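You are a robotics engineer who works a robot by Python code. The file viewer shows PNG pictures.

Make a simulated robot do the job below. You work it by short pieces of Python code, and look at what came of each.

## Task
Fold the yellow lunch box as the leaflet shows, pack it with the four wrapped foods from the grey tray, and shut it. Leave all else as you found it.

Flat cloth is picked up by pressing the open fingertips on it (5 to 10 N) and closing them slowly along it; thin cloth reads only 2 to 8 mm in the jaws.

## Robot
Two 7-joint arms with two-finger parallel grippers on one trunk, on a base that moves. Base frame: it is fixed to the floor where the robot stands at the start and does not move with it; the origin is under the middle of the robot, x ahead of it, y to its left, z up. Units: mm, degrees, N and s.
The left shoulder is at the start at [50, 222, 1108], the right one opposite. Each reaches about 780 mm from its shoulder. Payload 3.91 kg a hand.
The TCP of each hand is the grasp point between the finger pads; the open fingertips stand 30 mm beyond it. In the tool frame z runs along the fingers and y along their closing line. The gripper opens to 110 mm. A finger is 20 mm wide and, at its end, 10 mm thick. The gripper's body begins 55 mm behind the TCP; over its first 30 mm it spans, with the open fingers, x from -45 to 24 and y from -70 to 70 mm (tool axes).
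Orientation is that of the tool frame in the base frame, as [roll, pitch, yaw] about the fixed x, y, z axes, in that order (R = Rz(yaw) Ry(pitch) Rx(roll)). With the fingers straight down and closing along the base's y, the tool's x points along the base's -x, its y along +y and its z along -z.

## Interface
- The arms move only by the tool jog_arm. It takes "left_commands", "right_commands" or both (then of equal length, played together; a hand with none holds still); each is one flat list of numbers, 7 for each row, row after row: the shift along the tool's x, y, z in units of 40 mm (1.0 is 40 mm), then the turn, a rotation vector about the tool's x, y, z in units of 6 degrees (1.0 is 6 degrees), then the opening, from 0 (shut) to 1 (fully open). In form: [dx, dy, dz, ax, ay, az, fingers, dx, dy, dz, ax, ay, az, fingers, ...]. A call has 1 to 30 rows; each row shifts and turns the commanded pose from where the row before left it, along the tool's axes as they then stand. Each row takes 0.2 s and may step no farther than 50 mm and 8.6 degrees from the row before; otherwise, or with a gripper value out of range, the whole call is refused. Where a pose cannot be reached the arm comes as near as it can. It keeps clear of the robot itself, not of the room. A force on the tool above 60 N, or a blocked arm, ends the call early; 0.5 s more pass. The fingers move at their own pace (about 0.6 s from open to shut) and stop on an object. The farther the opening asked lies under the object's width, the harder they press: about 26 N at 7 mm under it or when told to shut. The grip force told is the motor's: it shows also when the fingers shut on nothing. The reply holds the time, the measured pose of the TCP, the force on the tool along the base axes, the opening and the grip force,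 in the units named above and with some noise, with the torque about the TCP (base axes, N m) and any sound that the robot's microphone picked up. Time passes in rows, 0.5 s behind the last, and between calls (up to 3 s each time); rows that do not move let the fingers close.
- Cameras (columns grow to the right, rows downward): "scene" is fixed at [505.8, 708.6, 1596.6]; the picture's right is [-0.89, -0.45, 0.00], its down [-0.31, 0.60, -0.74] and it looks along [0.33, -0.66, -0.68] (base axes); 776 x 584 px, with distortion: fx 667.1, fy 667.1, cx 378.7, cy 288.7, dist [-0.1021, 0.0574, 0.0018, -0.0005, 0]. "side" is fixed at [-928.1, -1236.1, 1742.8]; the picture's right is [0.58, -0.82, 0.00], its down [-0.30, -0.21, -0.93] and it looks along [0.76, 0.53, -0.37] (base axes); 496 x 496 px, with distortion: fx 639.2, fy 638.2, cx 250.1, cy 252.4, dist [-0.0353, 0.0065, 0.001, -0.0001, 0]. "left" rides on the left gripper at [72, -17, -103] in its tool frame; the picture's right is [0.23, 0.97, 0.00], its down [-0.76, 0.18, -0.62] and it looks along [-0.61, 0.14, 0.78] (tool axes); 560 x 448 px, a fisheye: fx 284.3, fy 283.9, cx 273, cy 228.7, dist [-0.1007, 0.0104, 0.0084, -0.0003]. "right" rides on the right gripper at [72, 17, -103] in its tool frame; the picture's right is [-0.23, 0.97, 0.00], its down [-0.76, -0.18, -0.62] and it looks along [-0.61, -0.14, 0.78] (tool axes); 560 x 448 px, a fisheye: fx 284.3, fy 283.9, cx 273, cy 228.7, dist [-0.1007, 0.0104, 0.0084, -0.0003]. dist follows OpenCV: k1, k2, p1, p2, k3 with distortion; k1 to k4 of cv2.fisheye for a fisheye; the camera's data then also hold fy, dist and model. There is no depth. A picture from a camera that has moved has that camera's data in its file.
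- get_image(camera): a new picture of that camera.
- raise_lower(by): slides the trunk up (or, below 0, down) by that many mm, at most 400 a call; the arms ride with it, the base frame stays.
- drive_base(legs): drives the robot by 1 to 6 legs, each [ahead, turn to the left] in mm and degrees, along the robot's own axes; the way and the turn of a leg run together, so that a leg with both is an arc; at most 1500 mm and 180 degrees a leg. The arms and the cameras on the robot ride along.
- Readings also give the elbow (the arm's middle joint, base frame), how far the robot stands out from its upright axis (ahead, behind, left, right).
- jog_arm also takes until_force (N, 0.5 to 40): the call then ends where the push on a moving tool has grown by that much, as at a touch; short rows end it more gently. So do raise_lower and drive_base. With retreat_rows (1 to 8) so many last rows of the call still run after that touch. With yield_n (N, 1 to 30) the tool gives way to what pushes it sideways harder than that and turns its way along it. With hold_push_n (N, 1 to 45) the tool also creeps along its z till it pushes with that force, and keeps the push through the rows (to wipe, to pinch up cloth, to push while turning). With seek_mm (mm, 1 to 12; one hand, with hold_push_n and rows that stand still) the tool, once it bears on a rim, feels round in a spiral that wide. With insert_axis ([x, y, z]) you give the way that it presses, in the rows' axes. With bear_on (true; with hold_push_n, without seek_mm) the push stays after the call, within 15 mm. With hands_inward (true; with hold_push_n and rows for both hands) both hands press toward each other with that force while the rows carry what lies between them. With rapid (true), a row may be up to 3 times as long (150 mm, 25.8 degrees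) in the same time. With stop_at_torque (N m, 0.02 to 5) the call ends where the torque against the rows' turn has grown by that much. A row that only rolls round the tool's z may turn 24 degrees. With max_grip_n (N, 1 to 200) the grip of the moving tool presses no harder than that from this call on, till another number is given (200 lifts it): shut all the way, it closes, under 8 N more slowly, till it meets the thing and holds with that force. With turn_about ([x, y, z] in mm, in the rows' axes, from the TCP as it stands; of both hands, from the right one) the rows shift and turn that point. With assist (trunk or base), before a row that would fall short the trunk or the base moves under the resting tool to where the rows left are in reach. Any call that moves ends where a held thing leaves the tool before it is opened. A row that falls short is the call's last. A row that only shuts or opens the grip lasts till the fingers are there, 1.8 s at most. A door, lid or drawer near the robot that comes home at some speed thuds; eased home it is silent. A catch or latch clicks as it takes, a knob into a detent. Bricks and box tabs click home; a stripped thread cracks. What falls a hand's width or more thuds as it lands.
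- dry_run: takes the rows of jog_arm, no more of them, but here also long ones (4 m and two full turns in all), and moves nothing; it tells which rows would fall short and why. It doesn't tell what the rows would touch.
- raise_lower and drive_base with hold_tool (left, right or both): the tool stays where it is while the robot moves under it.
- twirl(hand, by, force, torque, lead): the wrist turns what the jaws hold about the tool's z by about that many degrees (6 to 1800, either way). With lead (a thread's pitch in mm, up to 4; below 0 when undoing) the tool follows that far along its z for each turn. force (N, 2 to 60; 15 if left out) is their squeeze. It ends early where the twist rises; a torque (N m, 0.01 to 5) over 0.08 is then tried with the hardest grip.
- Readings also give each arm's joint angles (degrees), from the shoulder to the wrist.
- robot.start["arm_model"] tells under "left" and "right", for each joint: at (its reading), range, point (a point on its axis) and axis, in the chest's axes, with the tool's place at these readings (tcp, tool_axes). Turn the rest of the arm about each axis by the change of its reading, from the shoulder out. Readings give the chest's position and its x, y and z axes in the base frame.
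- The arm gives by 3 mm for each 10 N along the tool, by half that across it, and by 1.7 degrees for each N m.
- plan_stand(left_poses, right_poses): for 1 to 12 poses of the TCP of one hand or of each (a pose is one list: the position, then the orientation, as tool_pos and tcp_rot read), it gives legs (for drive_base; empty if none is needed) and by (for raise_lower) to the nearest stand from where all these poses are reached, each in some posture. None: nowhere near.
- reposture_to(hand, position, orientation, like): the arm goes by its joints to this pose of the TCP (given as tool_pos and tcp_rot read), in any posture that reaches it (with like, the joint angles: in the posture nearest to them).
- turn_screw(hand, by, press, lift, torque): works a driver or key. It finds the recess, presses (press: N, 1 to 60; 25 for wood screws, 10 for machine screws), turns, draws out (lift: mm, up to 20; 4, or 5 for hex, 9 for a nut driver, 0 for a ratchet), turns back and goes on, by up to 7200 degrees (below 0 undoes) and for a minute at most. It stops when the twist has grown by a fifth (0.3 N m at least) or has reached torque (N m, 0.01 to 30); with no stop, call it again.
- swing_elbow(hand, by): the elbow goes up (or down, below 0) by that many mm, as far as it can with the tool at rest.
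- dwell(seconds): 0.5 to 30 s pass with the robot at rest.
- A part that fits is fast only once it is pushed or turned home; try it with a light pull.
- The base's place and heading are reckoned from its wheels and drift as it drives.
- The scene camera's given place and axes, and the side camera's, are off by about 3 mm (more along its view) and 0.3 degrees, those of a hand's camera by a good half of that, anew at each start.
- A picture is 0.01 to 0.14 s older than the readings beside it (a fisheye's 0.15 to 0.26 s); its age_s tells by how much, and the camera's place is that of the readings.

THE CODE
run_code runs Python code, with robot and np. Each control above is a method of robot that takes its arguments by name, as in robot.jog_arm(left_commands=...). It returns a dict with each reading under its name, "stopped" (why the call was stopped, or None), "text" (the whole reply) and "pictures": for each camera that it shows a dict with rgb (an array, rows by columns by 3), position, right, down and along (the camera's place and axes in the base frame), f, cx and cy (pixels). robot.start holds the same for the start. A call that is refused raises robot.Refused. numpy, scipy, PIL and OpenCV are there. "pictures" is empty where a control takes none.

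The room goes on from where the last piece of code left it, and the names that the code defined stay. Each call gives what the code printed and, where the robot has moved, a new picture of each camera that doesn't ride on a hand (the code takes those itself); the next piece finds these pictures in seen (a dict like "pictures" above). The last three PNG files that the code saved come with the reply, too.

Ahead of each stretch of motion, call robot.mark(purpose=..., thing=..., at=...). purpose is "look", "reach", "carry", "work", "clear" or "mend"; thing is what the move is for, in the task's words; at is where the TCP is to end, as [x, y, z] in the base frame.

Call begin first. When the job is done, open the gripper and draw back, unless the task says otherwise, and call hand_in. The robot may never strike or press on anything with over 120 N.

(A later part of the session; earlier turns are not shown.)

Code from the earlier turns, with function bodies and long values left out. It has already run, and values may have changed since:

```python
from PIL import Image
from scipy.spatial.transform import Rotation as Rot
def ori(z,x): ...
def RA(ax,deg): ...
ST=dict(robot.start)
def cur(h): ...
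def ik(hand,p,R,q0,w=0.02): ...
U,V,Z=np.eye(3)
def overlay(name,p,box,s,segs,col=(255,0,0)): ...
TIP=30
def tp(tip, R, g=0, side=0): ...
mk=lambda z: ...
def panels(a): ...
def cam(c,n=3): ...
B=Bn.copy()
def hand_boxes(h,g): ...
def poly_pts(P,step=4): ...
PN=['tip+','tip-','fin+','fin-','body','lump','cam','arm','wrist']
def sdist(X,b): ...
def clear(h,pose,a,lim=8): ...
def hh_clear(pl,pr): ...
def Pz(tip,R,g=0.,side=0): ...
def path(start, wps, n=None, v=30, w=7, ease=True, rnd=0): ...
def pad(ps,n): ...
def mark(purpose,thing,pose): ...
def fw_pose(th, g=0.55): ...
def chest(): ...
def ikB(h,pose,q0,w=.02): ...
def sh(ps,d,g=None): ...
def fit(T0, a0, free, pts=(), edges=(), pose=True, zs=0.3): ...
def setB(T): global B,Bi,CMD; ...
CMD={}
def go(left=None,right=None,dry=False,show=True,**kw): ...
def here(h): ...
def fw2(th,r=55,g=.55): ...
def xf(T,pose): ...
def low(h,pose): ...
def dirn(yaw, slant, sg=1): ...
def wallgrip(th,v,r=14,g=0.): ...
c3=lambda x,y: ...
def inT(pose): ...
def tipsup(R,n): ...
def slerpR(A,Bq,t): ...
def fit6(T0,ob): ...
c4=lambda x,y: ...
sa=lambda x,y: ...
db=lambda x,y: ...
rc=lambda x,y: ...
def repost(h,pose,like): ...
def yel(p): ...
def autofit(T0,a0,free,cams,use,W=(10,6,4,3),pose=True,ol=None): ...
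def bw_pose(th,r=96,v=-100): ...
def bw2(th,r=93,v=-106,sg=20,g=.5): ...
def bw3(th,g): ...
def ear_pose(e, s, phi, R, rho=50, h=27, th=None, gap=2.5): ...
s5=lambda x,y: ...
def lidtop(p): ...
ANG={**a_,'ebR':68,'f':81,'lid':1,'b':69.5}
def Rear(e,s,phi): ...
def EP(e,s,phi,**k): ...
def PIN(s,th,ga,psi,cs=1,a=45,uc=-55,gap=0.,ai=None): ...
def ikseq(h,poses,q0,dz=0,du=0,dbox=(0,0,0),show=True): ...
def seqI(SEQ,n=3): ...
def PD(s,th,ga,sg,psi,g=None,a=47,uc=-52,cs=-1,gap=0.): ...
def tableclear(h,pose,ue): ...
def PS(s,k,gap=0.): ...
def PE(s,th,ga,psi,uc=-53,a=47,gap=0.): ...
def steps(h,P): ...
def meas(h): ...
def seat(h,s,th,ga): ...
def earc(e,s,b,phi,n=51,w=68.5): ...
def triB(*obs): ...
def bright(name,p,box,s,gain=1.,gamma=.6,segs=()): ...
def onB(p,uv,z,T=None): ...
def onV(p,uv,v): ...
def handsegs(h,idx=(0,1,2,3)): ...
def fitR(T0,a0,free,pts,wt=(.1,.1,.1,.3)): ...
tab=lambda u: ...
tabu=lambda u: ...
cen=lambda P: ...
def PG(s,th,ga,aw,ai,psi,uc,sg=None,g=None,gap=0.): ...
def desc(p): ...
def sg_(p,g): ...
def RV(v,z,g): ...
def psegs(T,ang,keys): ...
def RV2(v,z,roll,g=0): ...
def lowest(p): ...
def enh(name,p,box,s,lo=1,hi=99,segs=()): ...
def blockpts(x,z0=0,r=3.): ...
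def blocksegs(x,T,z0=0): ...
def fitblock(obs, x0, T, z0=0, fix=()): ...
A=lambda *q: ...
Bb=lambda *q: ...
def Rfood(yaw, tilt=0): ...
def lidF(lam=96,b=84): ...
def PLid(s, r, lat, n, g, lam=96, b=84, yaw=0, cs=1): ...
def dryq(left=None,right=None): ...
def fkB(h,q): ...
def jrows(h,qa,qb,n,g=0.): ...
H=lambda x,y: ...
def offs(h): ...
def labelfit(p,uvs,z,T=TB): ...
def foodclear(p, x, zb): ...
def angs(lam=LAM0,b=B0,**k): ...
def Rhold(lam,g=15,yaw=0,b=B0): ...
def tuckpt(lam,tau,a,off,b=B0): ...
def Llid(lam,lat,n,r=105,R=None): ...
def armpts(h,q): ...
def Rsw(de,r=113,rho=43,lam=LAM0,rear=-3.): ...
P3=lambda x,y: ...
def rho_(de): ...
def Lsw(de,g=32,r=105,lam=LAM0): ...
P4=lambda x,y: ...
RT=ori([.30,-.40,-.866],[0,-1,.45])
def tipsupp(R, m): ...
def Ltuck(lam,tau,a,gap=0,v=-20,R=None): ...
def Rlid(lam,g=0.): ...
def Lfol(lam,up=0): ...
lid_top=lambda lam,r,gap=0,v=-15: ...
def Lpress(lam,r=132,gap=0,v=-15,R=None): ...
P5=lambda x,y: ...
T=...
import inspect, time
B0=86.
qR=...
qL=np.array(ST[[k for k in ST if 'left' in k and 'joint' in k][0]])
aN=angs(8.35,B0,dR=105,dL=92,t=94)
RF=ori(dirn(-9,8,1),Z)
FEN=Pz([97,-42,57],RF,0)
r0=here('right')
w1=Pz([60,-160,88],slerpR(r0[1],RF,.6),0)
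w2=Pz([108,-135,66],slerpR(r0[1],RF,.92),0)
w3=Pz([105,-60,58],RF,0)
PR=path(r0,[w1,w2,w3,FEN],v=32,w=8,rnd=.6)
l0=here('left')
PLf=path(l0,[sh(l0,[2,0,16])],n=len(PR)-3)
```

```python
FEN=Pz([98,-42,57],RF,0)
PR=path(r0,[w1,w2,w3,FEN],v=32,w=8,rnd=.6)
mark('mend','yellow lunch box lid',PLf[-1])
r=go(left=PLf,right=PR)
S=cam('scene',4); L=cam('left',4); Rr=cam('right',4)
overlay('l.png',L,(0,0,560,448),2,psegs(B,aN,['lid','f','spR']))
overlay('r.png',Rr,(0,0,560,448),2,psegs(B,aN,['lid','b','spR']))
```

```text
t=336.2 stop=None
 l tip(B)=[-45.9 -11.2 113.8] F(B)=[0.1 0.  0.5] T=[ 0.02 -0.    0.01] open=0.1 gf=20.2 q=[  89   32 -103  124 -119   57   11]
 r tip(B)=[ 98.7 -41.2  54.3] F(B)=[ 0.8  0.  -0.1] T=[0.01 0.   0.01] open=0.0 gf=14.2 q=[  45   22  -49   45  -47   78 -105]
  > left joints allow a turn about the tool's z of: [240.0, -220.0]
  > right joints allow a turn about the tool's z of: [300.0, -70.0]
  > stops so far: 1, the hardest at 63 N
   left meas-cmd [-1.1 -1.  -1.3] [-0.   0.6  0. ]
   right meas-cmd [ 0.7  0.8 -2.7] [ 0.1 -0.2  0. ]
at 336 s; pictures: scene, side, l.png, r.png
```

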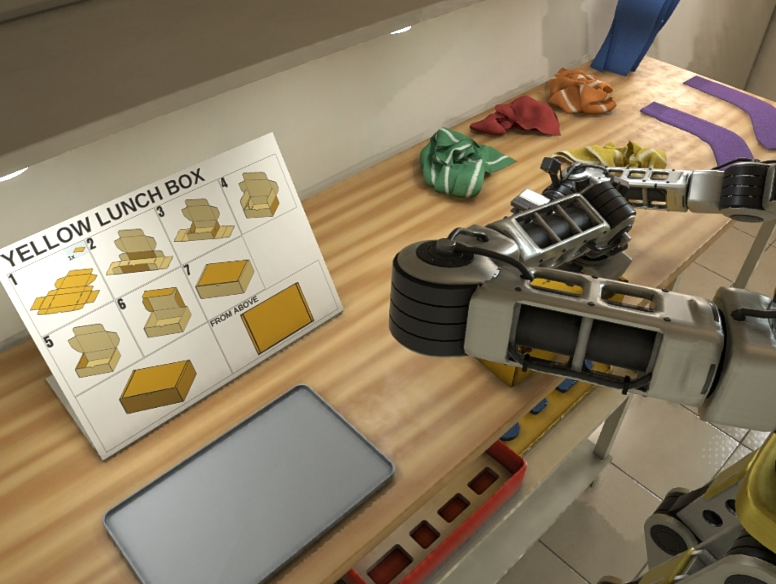

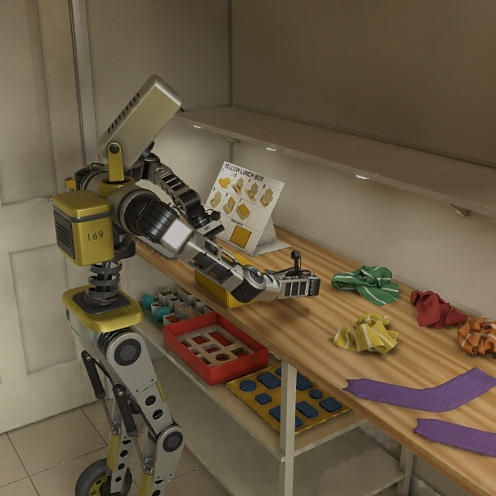

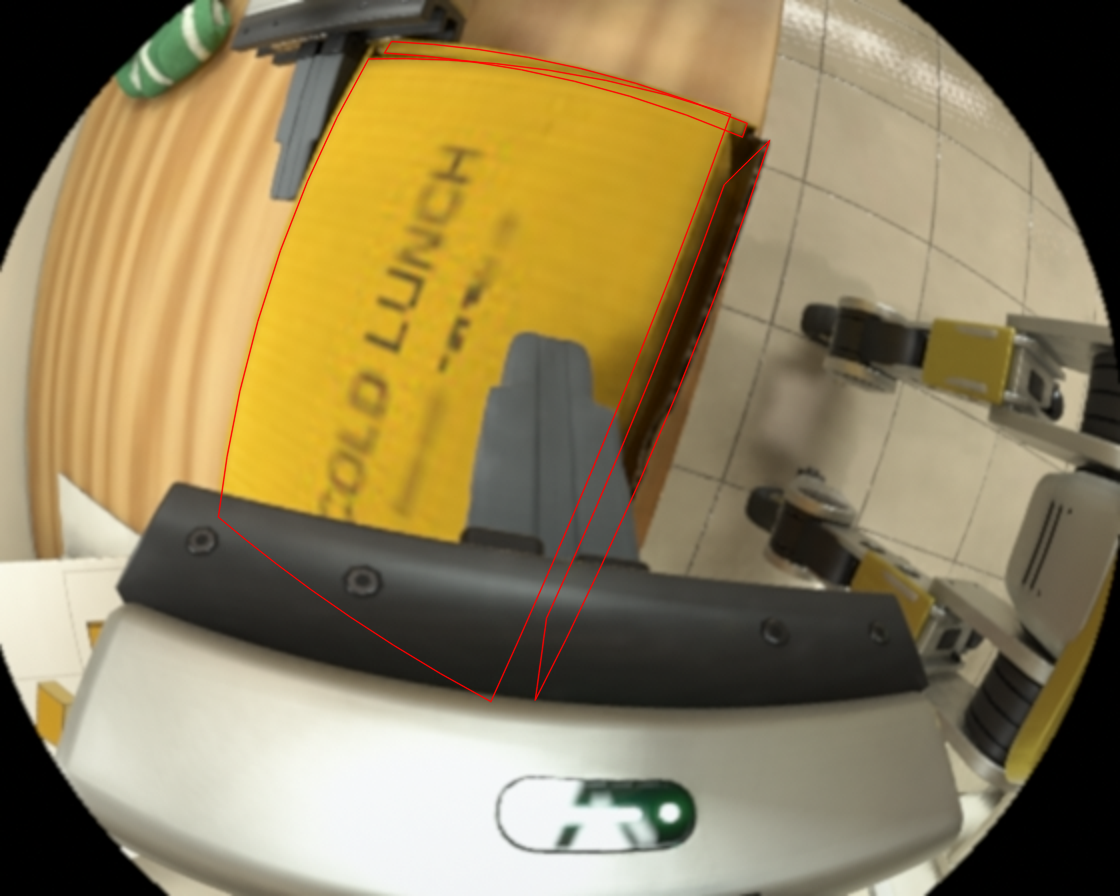

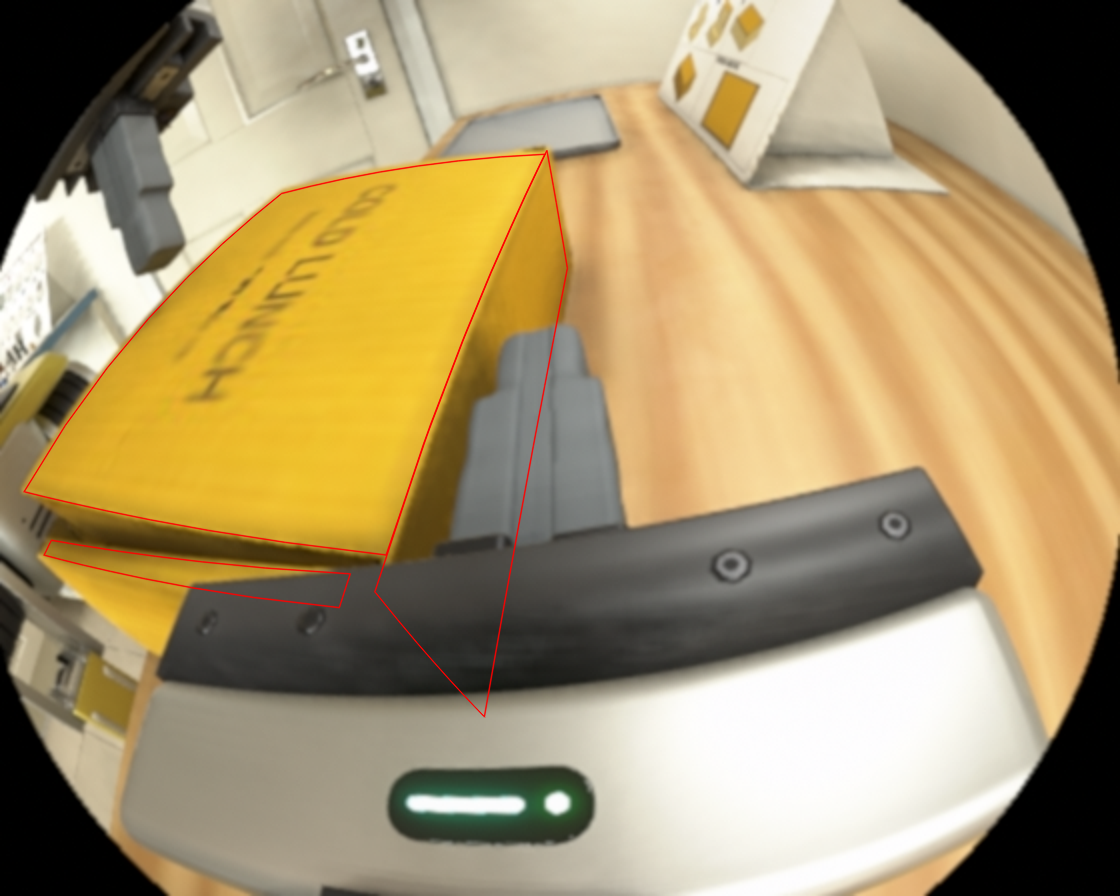

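```python
qL=np.array(ST['left_joint angles']); qR=np.array(ST['right_joint angles'])
def minclear(h,pose,a,skip=()):
    p,R,g=pose; best=(1e9,)
    for k,P in _PP(a).items():
        X=(P-p)@R
        for n,b in zip(PN,hand_boxes(h,g)):
            if (n[:3],k) in skip: continue
            best=min(best,(round(float(sdist(X,np.array(b,float)).min()),1),n,k))
    return best
_c={}
def _PP(a):
    key=tuple(sorted(a.items()))
    if key not in _c: _c[key]={k:poly_pts(P) for k,P in panels(a).items() if k in('f','b','lid','t','dR','dL','spR','spL','iR','iL')}
    return _c[key]
def Rd(az,sl,roll):
    # pointing +u turned by az toward -v, slant below level; roll 0: camera up
    a,s=np.radians([az,sl]); z=np.array([np.cos(s)*np.cos(a),-np.cos(s)*np.sin(a),-np.sin(s)]); R=ori(z,Z); return RA(z,roll)@R
print('RT az',np.degrees(np.arctan2(.4,.3)),'roll',[ (ro,round(np.degrees(Rot.from_matrix(Rd(53,60,ro).T@RT).magnitude()))) for ro in range(-90,91,15)])
for lam in (45,50):
  a=angs(lam,B0,dR=100,dL=92,t=58); res=[]
  for az in (0,15,30,45,60,75):
    for sl in (35,42,49,56,63):
      for ro in (-60,-30,0,30,60,90,180):
        R=Rd(az,sl,ro); zt=23+7*(abs(R[2,0])+abs(R[2,1]))+3*R[2,2]+3
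        c=min(minclear('left',Pz([-36,v,zt],R,0),a) for v in (-62,-47))
        res.append((c,az,sl,ro))
  res.sort(reverse=True)
  for x in res[:10]:
      q,e=ikB('left',Pz([-36,-55,30],Rd(*x[1:]),0),qL); print(lam,x,np.round(q).astype(int),round(e))
```

```text
RT az 53.13010235415599 roll [(-90, 123), (-75, 108), (-60, 93), (-45, 78), (-30, 63), (-15, 48), (0, 33), (15, 18), (30, 3), (45, 12), (60, 27), (75, 42), (90, 57)]
45 ((-1.8, 'body', 'f'), 45, 42, 60) [  26   26  -64  119 -161   59  -38] 2
45 ((-2.0, 'fin+', 'f'), 0, 49, 180) [ 100  -15 -133  111 -135   71  -40] 0
45 ((-3.2, 'lump', 't'), 15, 49, 180) [ 103  -11 -138  116 -148   61  -44] 0
45 ((-5.3, 'wrist', 't'), 45, 42, 180) [  27   27  -66  119 -161   58 -156] 2
45 ((-5.3, 'lump', 't'), 30, 49, 180) [ 105   -6 -142  118 -161   51  -48] 0
45 ((-5.6, 'wrist', 't'), 0, 56, 90) [  82    1 -116  110 -139   82   26] 0
45 ((-5.7, 'fin+', 'f'), 15, 49, 90) [  80    8 -119  116 -156   76   17] 0
45 ((-6.0, 'fin-', 'f'), 0, 49, -60) [  63    6 -104  111 -161   95  163] 0
45 ((-6.0, 'fin+', 'f'), 0, 49, 90) [  80    0 -118  111 -148   87   30] 0
45 ((-6.4, 'wrist', 't'), 30, 49, 90) [  81   15 -119  118 -159   63    3] 0
50 ((1.6, 'fin+', 'f'), 0, 56, 90) [  82    1 -116  110 -139   82   26] 0
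50 ((1.4, 'lump', 't'), 0, 56, 180) [ 101  -11 -130  110 -129   65  -48] 0
50 ((1.2, 'lump', 't'), 15, 56, 180) [ 105   -9 -136  114 -138   54  -52] 0
50 ((0.7, 'fin+', 'f'), 15, 56, 90) [  83    7 -117  114 -144   72   13] 0
50 ((-1.2, 'fin+', 'f'), 30, 49, 60) [  72   19 -111  118 -160   66   24] 0
50 ((-1.3, 'wrist', 't'), 45, 49, 60) [  74   25 -111  118 -156   51    7] 0
50 ((-1.7, 'fin-', 'f'), 30, 49, 180) [ 105   -6 -142  118 -161   51  -48] 0
50 ((-1.8, 'body', 'f'), 45, 42, 60) [  26   26  -64  119 -161   59  -38] 2
50 ((-2.0, 'fin-', 'f'), 30, 49, -60) [  68   20 -107  118 -161   67  140] 0
50 ((-2.0, 'fin+', 'f'), 0, 49, 180) [ 100  -15 -133  111 -135   71  -40] 0
at 336 s; pictures: none, as the robot has not moved
```

```python
def support(R,m):
    # offset from the tip centre to the point of the closed tip that leads along m
    return R@np.array([7*np.sign(m@R[:,0]),7*np.sign(m@R[:,1]),-3.])+3*m
def Lflap(lam,dl,r,d,R,gap=0):
    Hh,er,en=lidF(lam,B0); t=np.radians(dl-90); e=en*np.cos(t)+V*np.sin(t); nin=V*np.cos(t)-en*np.sin(t)
    c=Hh+r*er-112.5*V+d*e+(1.5+gap)*nin
    return Pz(c-nin*(support(R,-nin)@nin),R,0)
for lam in (38,45):
  a=angs(lam,B0,dR=90,dL=92,t=58); res=[]
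  for az in (20,30,40,50):
    for sl in (0,10,20,30):
      for ro in (-30,0,30,60,90):
        R=Rd(az,sl,ro)
        for r_,d_ in((105,48),(115,50)):
          p=Lflap(lam,90,r_,d_,R); res.append((minclear('left',p,a,skip=(('tip','dR'),('fin','dR'),('tip','spR'),('tip','iR'))),az,sl,ro,r_,d_))
  res.sort(reverse=True)
  for x in res[:14]:
      p=Lflap(lam,90,x[4],x[5],Rd(*x[1:4])); q,e=ikB('left',p,qL); print(lam,x,np.round(p[0]+30*p[1][:,2]),np.round(q).astype(int),round(e))
```

```text
38 ((15.2, 'body', 'f'), 20, 0, 0, 115, 50) [ -38. -102.  103.] [ -31  -16  -35  109 -161    1  -48] 0
38 ((13.2, 'fin-', 'f'), 20, 0, -30, 115, 50) [ -38. -100.  103.] [ -31  -16  -35  110 -156    1  -23] 0
38 ((9.7, 'body', 't'), 20, 10, -30, 115, 50) [ -38. -100.  103.] [ -35  -20  -33  115 -161   13  -22] 17
38 ((8.5, 'body', 't'), 20, 0, 90, 115, 50) [ -38. -102.  103.] [  98  -20 -135  118 -161  101   53] 73
38 ((6.6, 'body', 'f'), 20, 0, -30, 105, 48) [ -29. -100.   99.] [ -29  -16  -34  108 -155    1  -23] 0
38 ((6.2, 'body', 'f'), 40, 0, 0, 115, 50) [ -38. -105.  103.] [ -11    8  -42  113 -161   10  -20] 0
38 ((6.2, 'body', 'f'), 30, 0, 0, 115, 50) [ -38. -103.  103.] [ -22   -5  -37  112 -161    8  -36] 0
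38 ((5.1, 'body', 'f'), 20, 0, 0, 105, 48) [ -29. -102.   99.] [ -29  -16  -35  108 -161    1  -47] 0
38 ((4.1, 'body', 't'), 20, 10, 0, 105, 48) [ -29. -102.   99.] [ -32  -20  -32  113 -161   13  -51] 18
38 ((3.5, 'body', 't'), 30, 10, -30, 115, 50) [ -38. -101.  103.] [ -30  -19  -31  118 -161   27  -20] 0
38 ((3.2, 'body', 't'), 20, 10, -30, 105, 48) [ -29. -100.   99.] [ -32  -20  -32  113 -161   13  -21] 17
38 ((2.9, 'body', 't'), 20, 10, 90, 115, 50) [ -38. -102.  103.] [ 100  -20 -135  118 -161   96   53] 44
38 ((2.4, 'body', 'f'), 30, 0, -30, 115, 50) [ -38. -101.  103.] [ -23   -5  -37  112 -159    8   -8] 0
38 ((2.0, 'body', 't'), 20, 0, 30, 115, 50) [ -38. -100.  103.] [ -31  -16  -35  110 -161    1  -78] 0
45 ((22.7, 'body', 'f'), 20, 0, 0, 115, 50) [ -33. -102.  118.] [ -31  -18  -35  111 -161    4  -50] 0
45 ((20.8, 'body', 'f'), 30, 0, 0, 115, 50) [ -33. -103.  118.] [ -23   -7  -36  114 -161   11  -37] 0
45 ((17.8, 'body', 't'), 20, 10, -30, 115, 50) [ -33. -100.  118.] [ -34  -20  -33  117 -161   15  -21] 22
45 ((15.1, 'body', 'f'), 30, 0, 0, 105, 48) [ -25. -103.  112.] [ -21   -7  -36  112 -161   11  -36] 0
45 ((15.1, 'body', 'f'), 20, 0, 0, 105, 48) [ -25. -102.  112.] [ -29  -18  -34  110 -161    4  -49] 0
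45 ((14.6, 'body', 'f'), 20, 0, -30, 115, 50) [ -33. -100.  118.] [ -31  -18  -35  112 -161    4  -20] 0
45 ((13.9, 'body', 't'), 20, 0, 90, 115, 50) [ -33. -102.  118.] [ 101  -20 -134  119 -161  101   53] 67
45 ((13.8, 'body', 't'), 20, 10, 0, 105, 48) [ -25. -102.  112.] [ -31  -20  -32  115 -161   15  -50] 22
45 ((12.2, 'body', 't'), 20, 10, -30, 105, 48) [ -25. -100.  112.] [ -31  -20  -32  115 -161   15  -20] 22
45 ((10.6, 'lump', 'f'), 40, 0, 0, 115, 50) [ -33. -105.  118.] [ -10    7  -42  115 -161   13  -20] 0
45 ((10.6, 'body', 't'), 30, 10, 0, 105, 48) [ -25. -103.  112.] [ -28  -20  -30  118 -161   29  -49] 3
45 ((10.1, 'body', 't'), 20, 0, 60, 115, 50) [ -33. -100.  118.] [ 101  -20 -135  119 -161  101   84] 67
45 ((9.9, 'body', 't'), 20, 10, 0, 115, 50) [ -33. -102.  118.] [ -34  -20  -33  116 -161   15  -51] 23
45 ((8.9, 'body', 't'), 20, 0, 30, 115, 50) [ -33. -100.  118.] [ -31  -18  -35  112 -161    4  -80] 0
at 336 s; pictures: none, as the robot has not moved
```

```python
ims=[Image.fromarray(globals()[k]['rgb']).resize((520,400)) for k in ['S0o','S2','SC','L_','R_','LC']]
W=Image.new('RGB',(1560,800))
for i,im in enumerate(ims): W.paste(im,((i%3)*520,(i//3)*400))
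W.save('m.png')
import glob,os
print(sorted([(round(os.path.getmtime(f)-time.time()),f) for f in glob.glob('*.png')]))
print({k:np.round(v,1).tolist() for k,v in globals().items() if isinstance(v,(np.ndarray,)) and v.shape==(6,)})
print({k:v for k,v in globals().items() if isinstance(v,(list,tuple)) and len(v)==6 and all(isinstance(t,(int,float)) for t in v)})
```

```text
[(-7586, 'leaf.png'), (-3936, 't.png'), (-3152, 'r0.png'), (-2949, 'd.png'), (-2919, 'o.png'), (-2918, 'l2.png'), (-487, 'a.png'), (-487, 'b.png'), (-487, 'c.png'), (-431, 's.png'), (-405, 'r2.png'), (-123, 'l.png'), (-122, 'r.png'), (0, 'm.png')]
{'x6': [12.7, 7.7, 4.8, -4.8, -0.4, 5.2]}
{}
at 336 s; pictures: m.png
```

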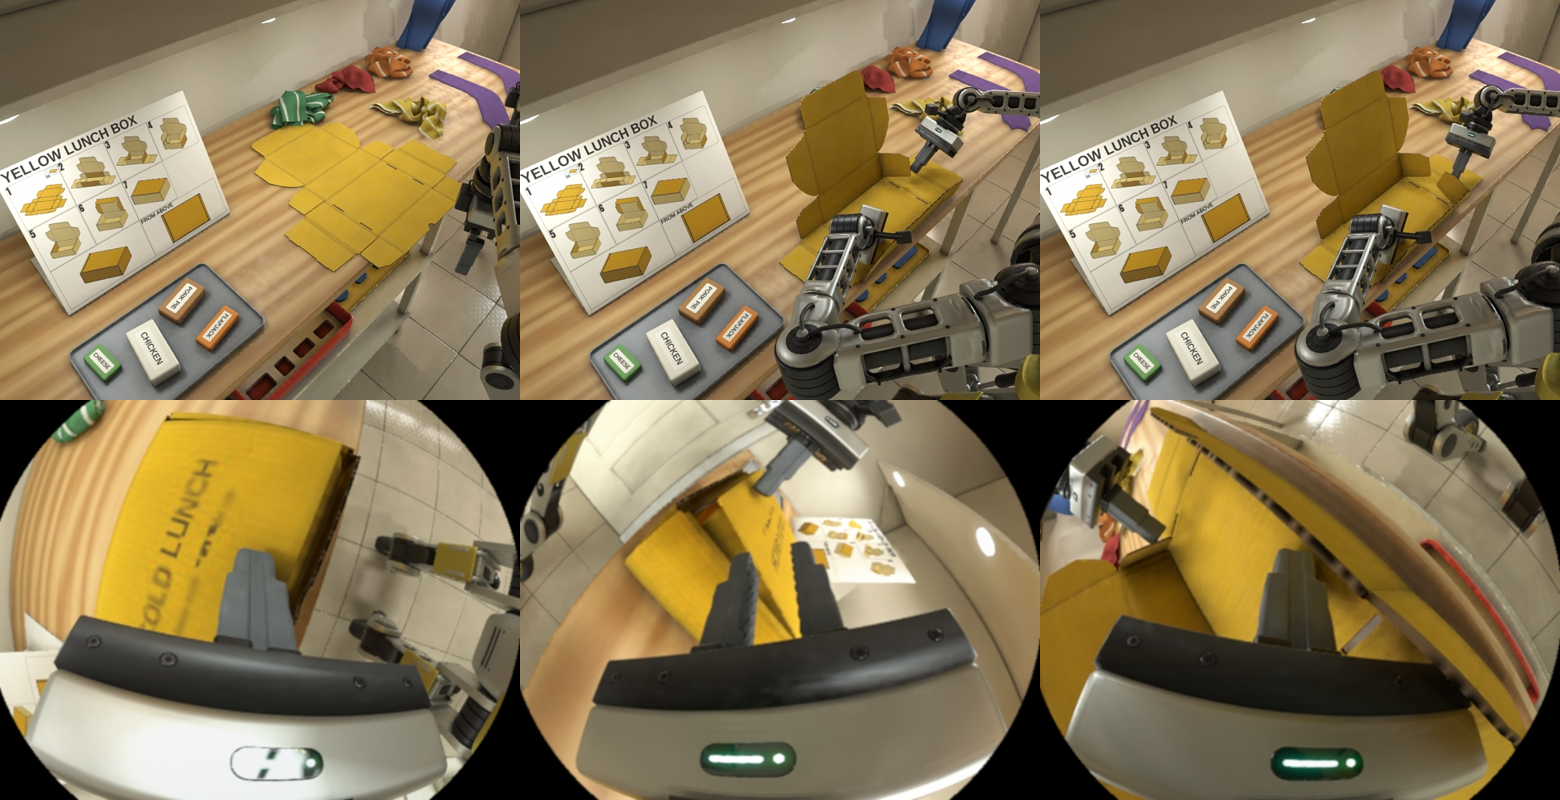

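```python
l0=here('left'); oL=offs('left'); print(oL)
A0=Ltuck(8.35,94,9,0,-48); print(desc(A0))
PL=path(l0,[Pz([-74,-36,114],RT,0),sh(A0,[-7,0,14]),sh(A0,[-4,0,1])],v=16,rnd=.5)+[sh(A0,[-1,0,1]),sh(A0,[1,0,1]),sh(A0,[2.5,0,1]),sh(A0,[2.5,0,1]),sh(A0,[2.5,0,1])]
for p in PL: print(desc(p),clear('left',sh(p,oL),aN,7))
```

```text
[-1.08 -1.   -1.3 ]
tip [-81.4 -48.   81.6] z [ 0.3  -0.4  -0.87] x [-0.   -0.91  0.42] g 0.0
tip [-50.3 -15.3 115. ] z [ 0.32 -0.39 -0.87] x [ 0.02 -0.91  0.41] g 0.0 []
tip [-60.9 -24.6 114.5] z [ 0.31 -0.39 -0.87] x [ 0.01 -0.91  0.42] g 0.0 []
tip [-71.3 -33.6 113.4] z [ 0.3  -0.4  -0.87] x [-0.   -0.91  0.42] g 0.0 []
tip [-79.8 -40.8 106.6] z [ 0.3  -0.4  -0.87] x [-0.   -0.91  0.42] g 0.0 []
tip [-86.2 -46.5  96.5] z [ 0.3  -0.4  -0.87] x [-0.   -0.91  0.42] g 0.0 []
tip [-86.5 -48.   87.3] z [ 0.3  -0.4  -0.87] x [-0.   -0.91  0.42] g 0.0 ['tip-/t 7']
tip [-85.4 -48.   82.6] z [ 0.3  -0.4  -0.87] x [-0.   -0.91  0.42] g 0.0 ['tip+/f 4', 'tip-/f 4', 'tip-/t 5']
tip [-82.4 -48.   82.6] z [ 0.3  -0.4  -0.87] x [-0.   -0.91  0.42] g 0.0 ['tip+/f 3', 'tip-/f 5', 'tip-/lid 6', 'tip-/t 2']
tip [-80.4 -48.   82.6] z [ 0.3  -0.4  -0.87] x [-0.   -0.91  0.42] g 0.0 ['tip+/f 2', 'tip-/f 7', 'tip-/lid 4', 'tip-/t 1']
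tip [-78.9 -48.   82.6] z [ 0.3  -0.4  -0.87] x [-0.   -0.91  0.42] g 0.0 ['tip+/f 2', 'tip-/lid 3', 'tip-/t -0']
tip [-78.9 -48.   82.6] z [ 0.3  -0.4  -0.87] x [-0.   -0.91  0.42] g 0.0 ['tip+/f 2', 'tip-/lid 3', 'tip-/t -0']
tip [-78.9 -48.   82.6] z [ 0.3  -0.4  -0.87] x [-0.   -0.91  0.42] g 0.0 ['tip+/f 2', 'tip-/lid 3', 'tip-/t -0']
at 336 s; pictures: none, as the robot has not moved
```

```python
dz=1.8
PL=path(l0,[Pz([-74,-36,114],RT,0),sh(A0,[-7,0,14]),sh(A0,[-4,0,dz])],v=16,rnd=.5)+[sh(A0,[-.5,0,dz]),sh(A0,[2,0,dz])]+[sh(A0,[3.2,0,dz])]*3
FEN=Pz([95.5,-42,58],RF,0)
mark('mend','yellow lunch box lid',PL[-1])
r=go(left=PL,right=path(here('right'),[FEN],n=4))
L=cam('left',4); Rr=cam('right',4)
overlay('l.png',L,(0,0,560,448),2,psegs(B,aN,['lid','f','spR']))
overlay('r.png',Rr,(0,0,560,448),2,psegs(B,aN,['lid','b','spR']))
```

```text
t=338.6 stop=None
 l tip(B)=[-80.5 -49.7  81. ] F(B)=[-1.8  1.5 -0.3] T=[-0.03  0.01  0.  ] open=0.1 gf=20.6 q=[  83   24 -105  125 -129   59   19]
 r tip(B)=[ 96.1 -40.3  58.1] F(B)=[ 0.7 -0.1 -0.9] T=[ 0.01  0.05 -0.01] open=0.0 gf=13.9 q=[  44   23  -49   46  -47   77 -105]
  > left joints allow a turn about the tool's z of: [260.0, -210.0]
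  > right joints allow a turn about the tool's z of: [300.0, -70.0]
  > stops so far: 1, the hardest at 63 N
   left meas-cmd [-2.  -1.8 -2.2] [0.3 0.6 0. ]
   left meanF [-1.29  0.66  0.6 ]
   right meas-cmd [ 0.6  1.7 -0. ] [ 0.2 -0.2 -0.1]
   right meanF [ 0.79  0.28 -0.48]
at 339 s; pictures: scene, side, l.png, r.png
```

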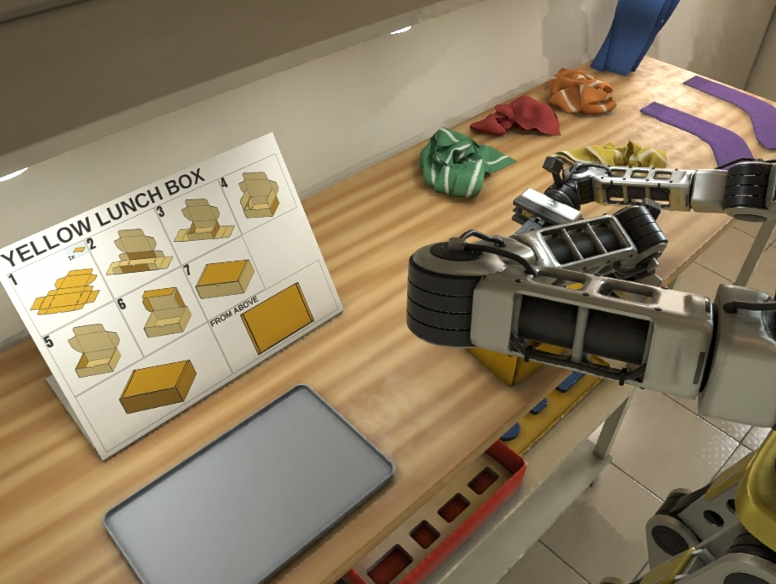

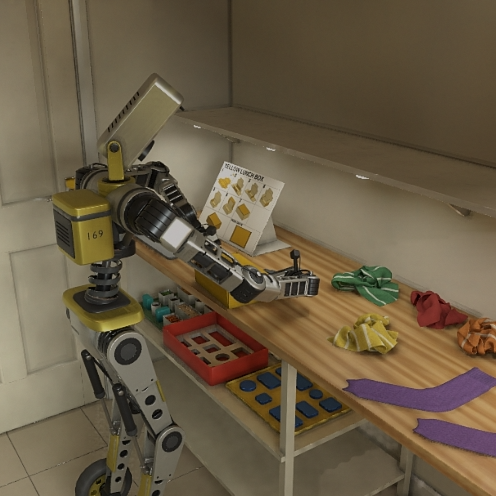

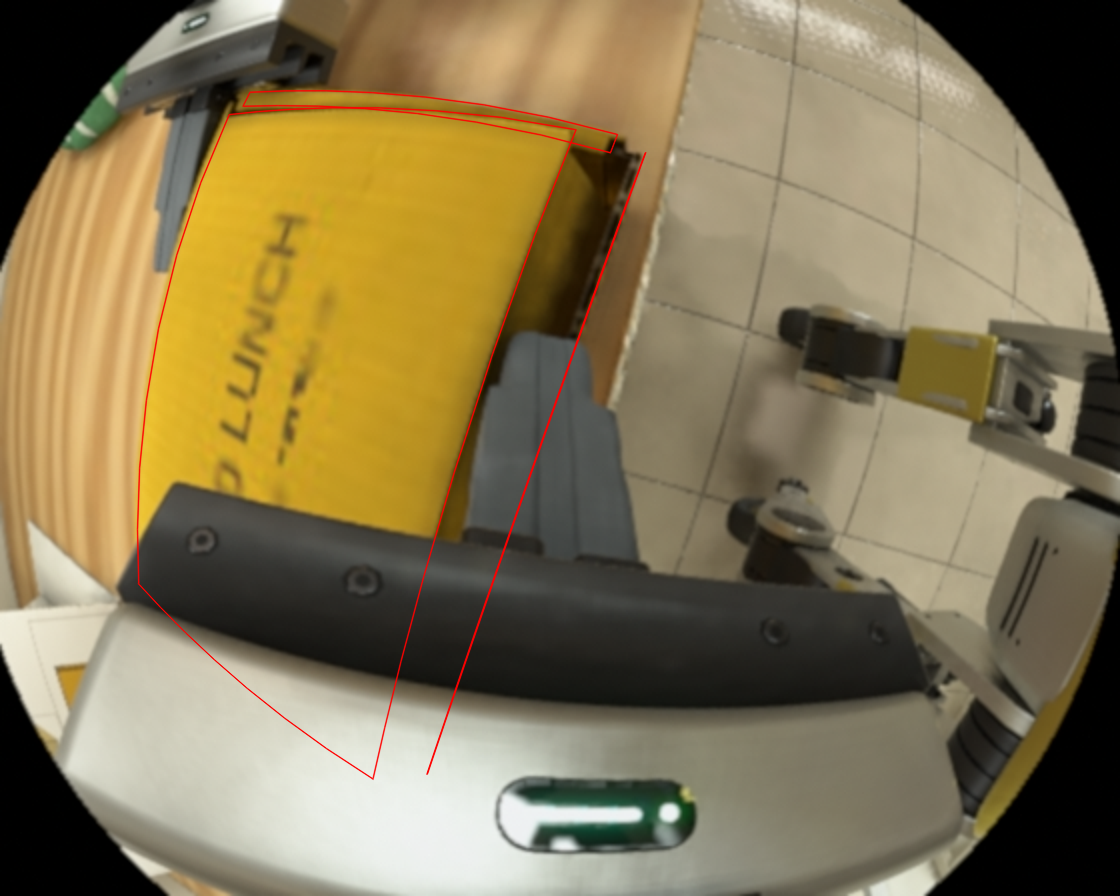

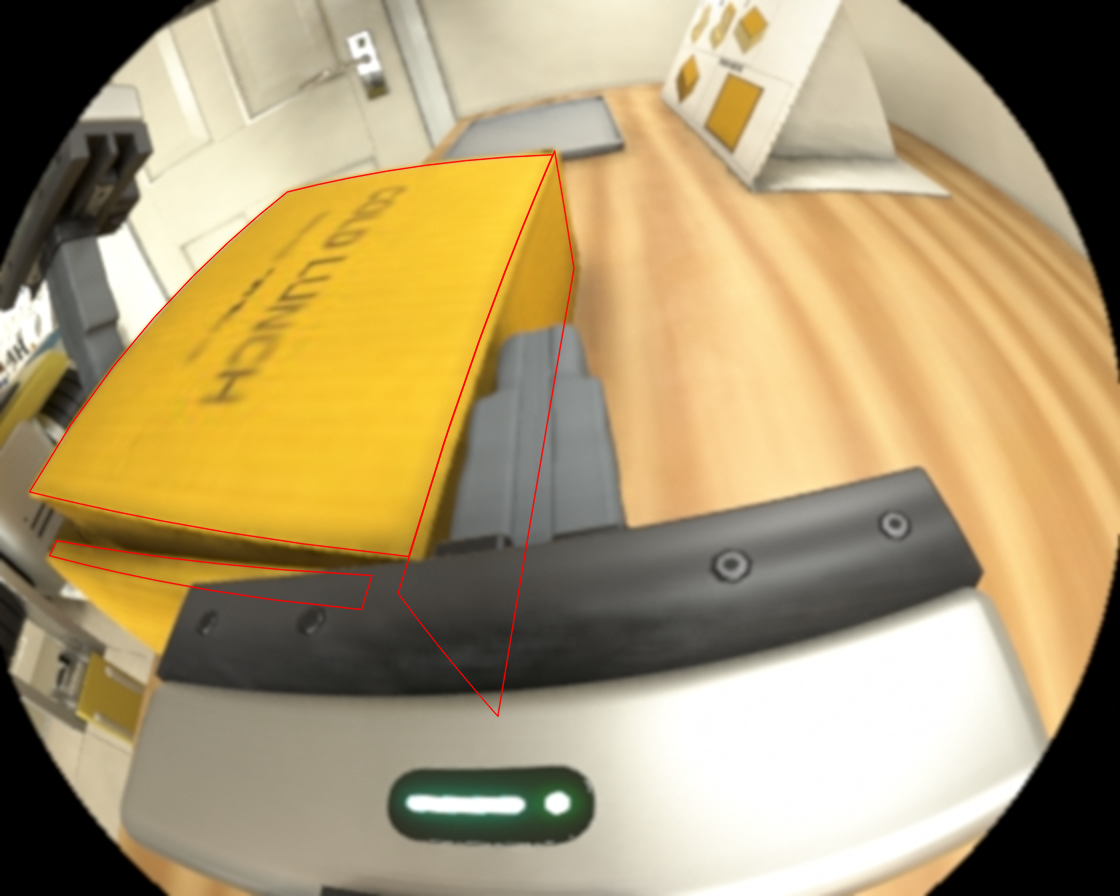

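```python
off0=np.array([1.2,0,1.8])
LT=lambda lam,tau=94,a=9,gap=0,v=-48: sh(Ltuck(lam,tau,a,gap,v),off0)
PL=[LT(8.35,gap=-3.7),LT(8.6,gap=-4.8)]+[LT(l,gap=-5) for l in (10,12.5,15.5,18.5,21.5,24,25)]
PL+=[PL[-1]]*2
print(steps('left',PL))
mark('mend','yellow lunch box lid',PL[-1])
r=go(left=PL)
L=cam('left',4); Rr=cam('right',4)
a=angs(25,B0,dR=105,dL=92,t=94)
overlay('l.png',L,(0,0,560,448),2,psegs(B,a,['lid','f','spR']))
overlay('r.png',Rr,(0,0,560,448),2,psegs(B,a,['lid','b','spR','dR']))
```

```text
[(2, np.float64(0.0)), (1, np.float64(0.0)), (4, np.float64(0.0)), (7, np.float64(0.0)), (8, np.float64(0.0)), (8, np.float64(0.0)), (8, np.float64(0.0)), (7, np.float64(0.0)), (3, np.float64(0.0)), (0, np.float64(0.0)), (0, np.float64(0.0))]
t=340.9 stop=None
 l tip(B)=[-70.2 -49.8 128.3] F(B)=[-6.3  0.6  2.9] T=[ 0.02  0.14 -0.04] open=0.1 gf=20.0 q=[  90   25 -101  125 -118   60   16]
 r tip(B)=[ 96.5 -41.9  57. ] F(B)=[ 4.9  0.  -0.7] T=[0.01 0.05 0.01] open=0.0 gf=13.3 q=[  44   23  -49   47  -47   77 -104]
  > left joints allow a turn about the tool's z of: [270.0, -210.0]
  > stops so far: 1, the hardest at 63 N
   left meas-cmd [-4.5 -1.8  0.7] [ 0.1  0.9 -0.3]
   left meanF [-6.5   0.14  2.44]
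   right meanF [ 4.76  0.21 -0.04]
at 341 s; pictures: scene, side, l.png, r.png
```

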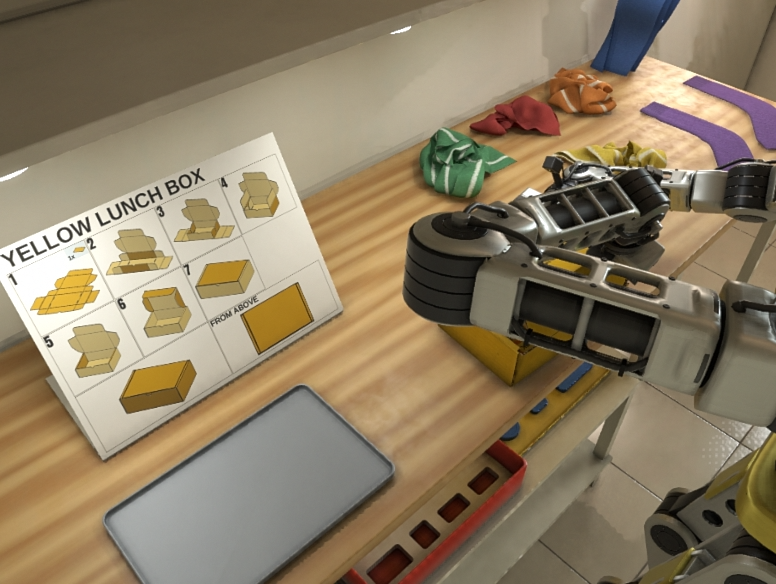

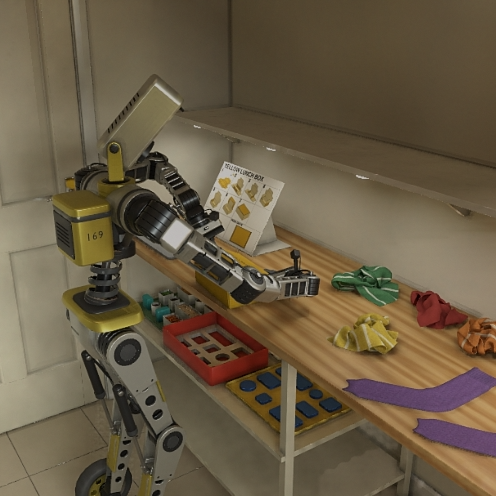

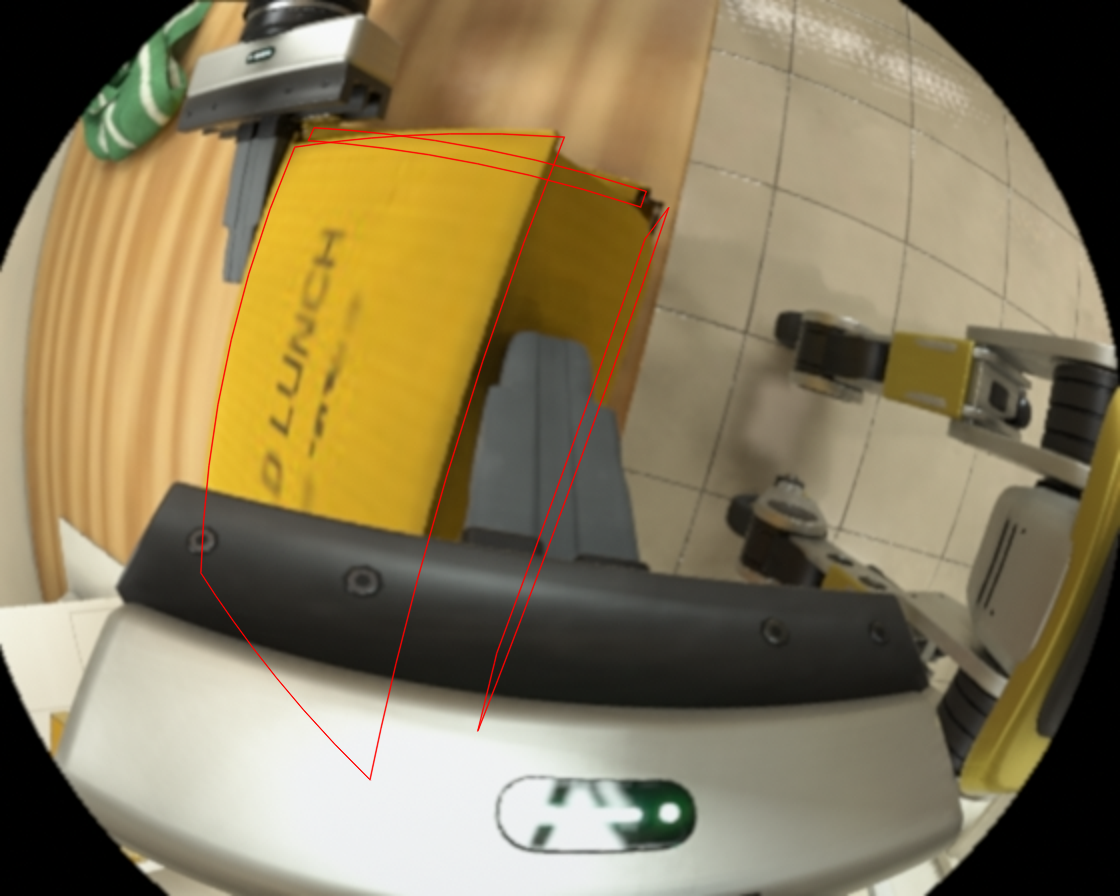

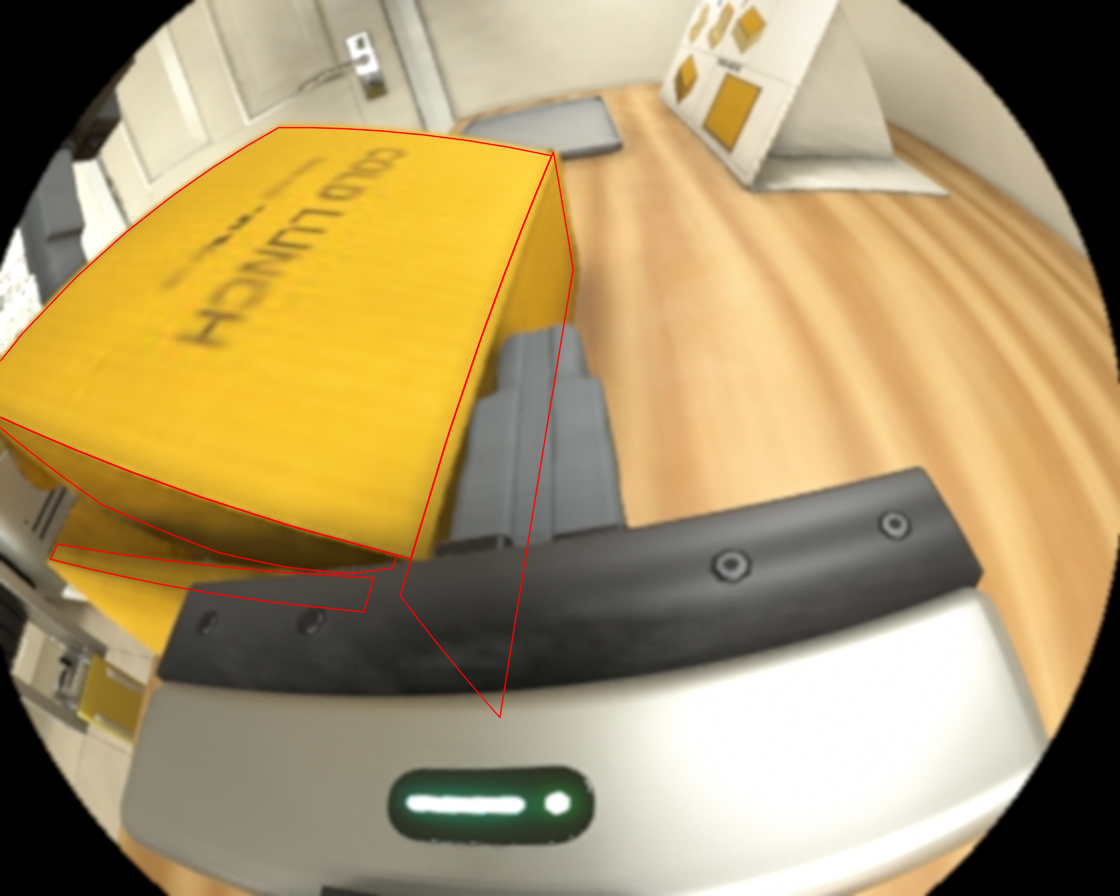

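```python
PL=[LT(l,gap=-4.6) for l in (27.5,32,37,42,46.5,50,51.5)]
pe=PL[-1]; m=tuckpt(51.5,80,9,0,B0)[1]
PL+=[sh(pe,m*d) for d in (3,7,12,18)]+[sh(pe,m*24+[-6,0,0])]
for p in PL: print(desc(p))
mark('mend','yellow lunch box lid',PL[-1])
r=go(left=PL)
L=cam('left',4); Rr=cam('right',4); S=cam('scene',4)
a=angs(50,B0,dR=105,dL=92,t=60)
overlay('l.png',L,(0,0,560,448),2,psegs(B,a,['lid','f','spR','t']))
overlay('r.png',Rr,(0,0,560,448),2,psegs(B,a,['lid','b','spR','dR']))
```

```text
tip [-62.9 -48.  134.3] z [ 0.3  -0.4  -0.87] x [-0.   -0.91  0.42] g 0.0
tip [-57.5 -48.  145.5] z [ 0.3  -0.4  -0.87] x [-0.   -0.91  0.42] g 0.0
tip [-50.4 -48.  157.4] z [ 0.3  -0.4  -0.87] x [-0.   -0.91  0.42] g 0.0
tip [-42.3 -48.  168.6] z [ 0.3  -0.4  -0.87] x [-0.   -0.91  0.42] g 0.0
tip [-34.1 -48.  178. ] z [ 0.3  -0.4  -0.87] x [-0.   -0.91  0.42] g 0.0
tip [-27.2 -48.  184.9] z [ 0.3  -0.4  -0.87] x [-0.   -0.91  0.42] g 0.0
tip [-24.1 -48.  187.8] z [ 0.3  -0.4  -0.87] x [-0.   -0.91  0.42] g 0.0
tip [-25.6 -48.  190.4] z [ 0.3  -0.4  -0.87] x [-0.   -0.91  0.42] g 0.0
tip [-27.5 -48.  193.9] z [ 0.3  -0.4  -0.87] x [-0.   -0.91  0.42] g 0.0
tip [-29.9 -48.  198.3] z [ 0.3  -0.4  -0.87] x [-0.   -0.91  0.42] g 0.0
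tip [-32.7 -48.  203.6] z [ 0.3  -0.4  -0.87] x [-0.   -0.91  0.42] g 0.0
tip [-41.6 -48.  208.9] z [ 0.3  -0.4  -0.87] x [-0.   -0.91  0.42] g 0.0
t=343.7 stop=None
 l tip(B)=[-41.3 -49.6 207.9] F(B)=[-0.5  0.4 -0.3] T=[-0.    0.01  0.02] open=0.1 gf=20.9 q=[  98   26  -93  121 -102   63    7]
 r tip(B)=[ 95.9 -40.8  59.2] F(B)=[-0.  -0.2  0.4] T=[-0.04 -0.03  0.02] open=0.0 gf=13.7 q=[  44   23  -49   46  -47   77 -105]
  > left joints allow a turn about the tool's z of: [180.0, -170.0]
  > stops so far: 1, the hardest at 63 N
   left meas-cmd [ 0.5 -1.7 -0.9] [0.1 0.4 0. ]
at 344 s; pictures: scene, side, l.png, r.png
```

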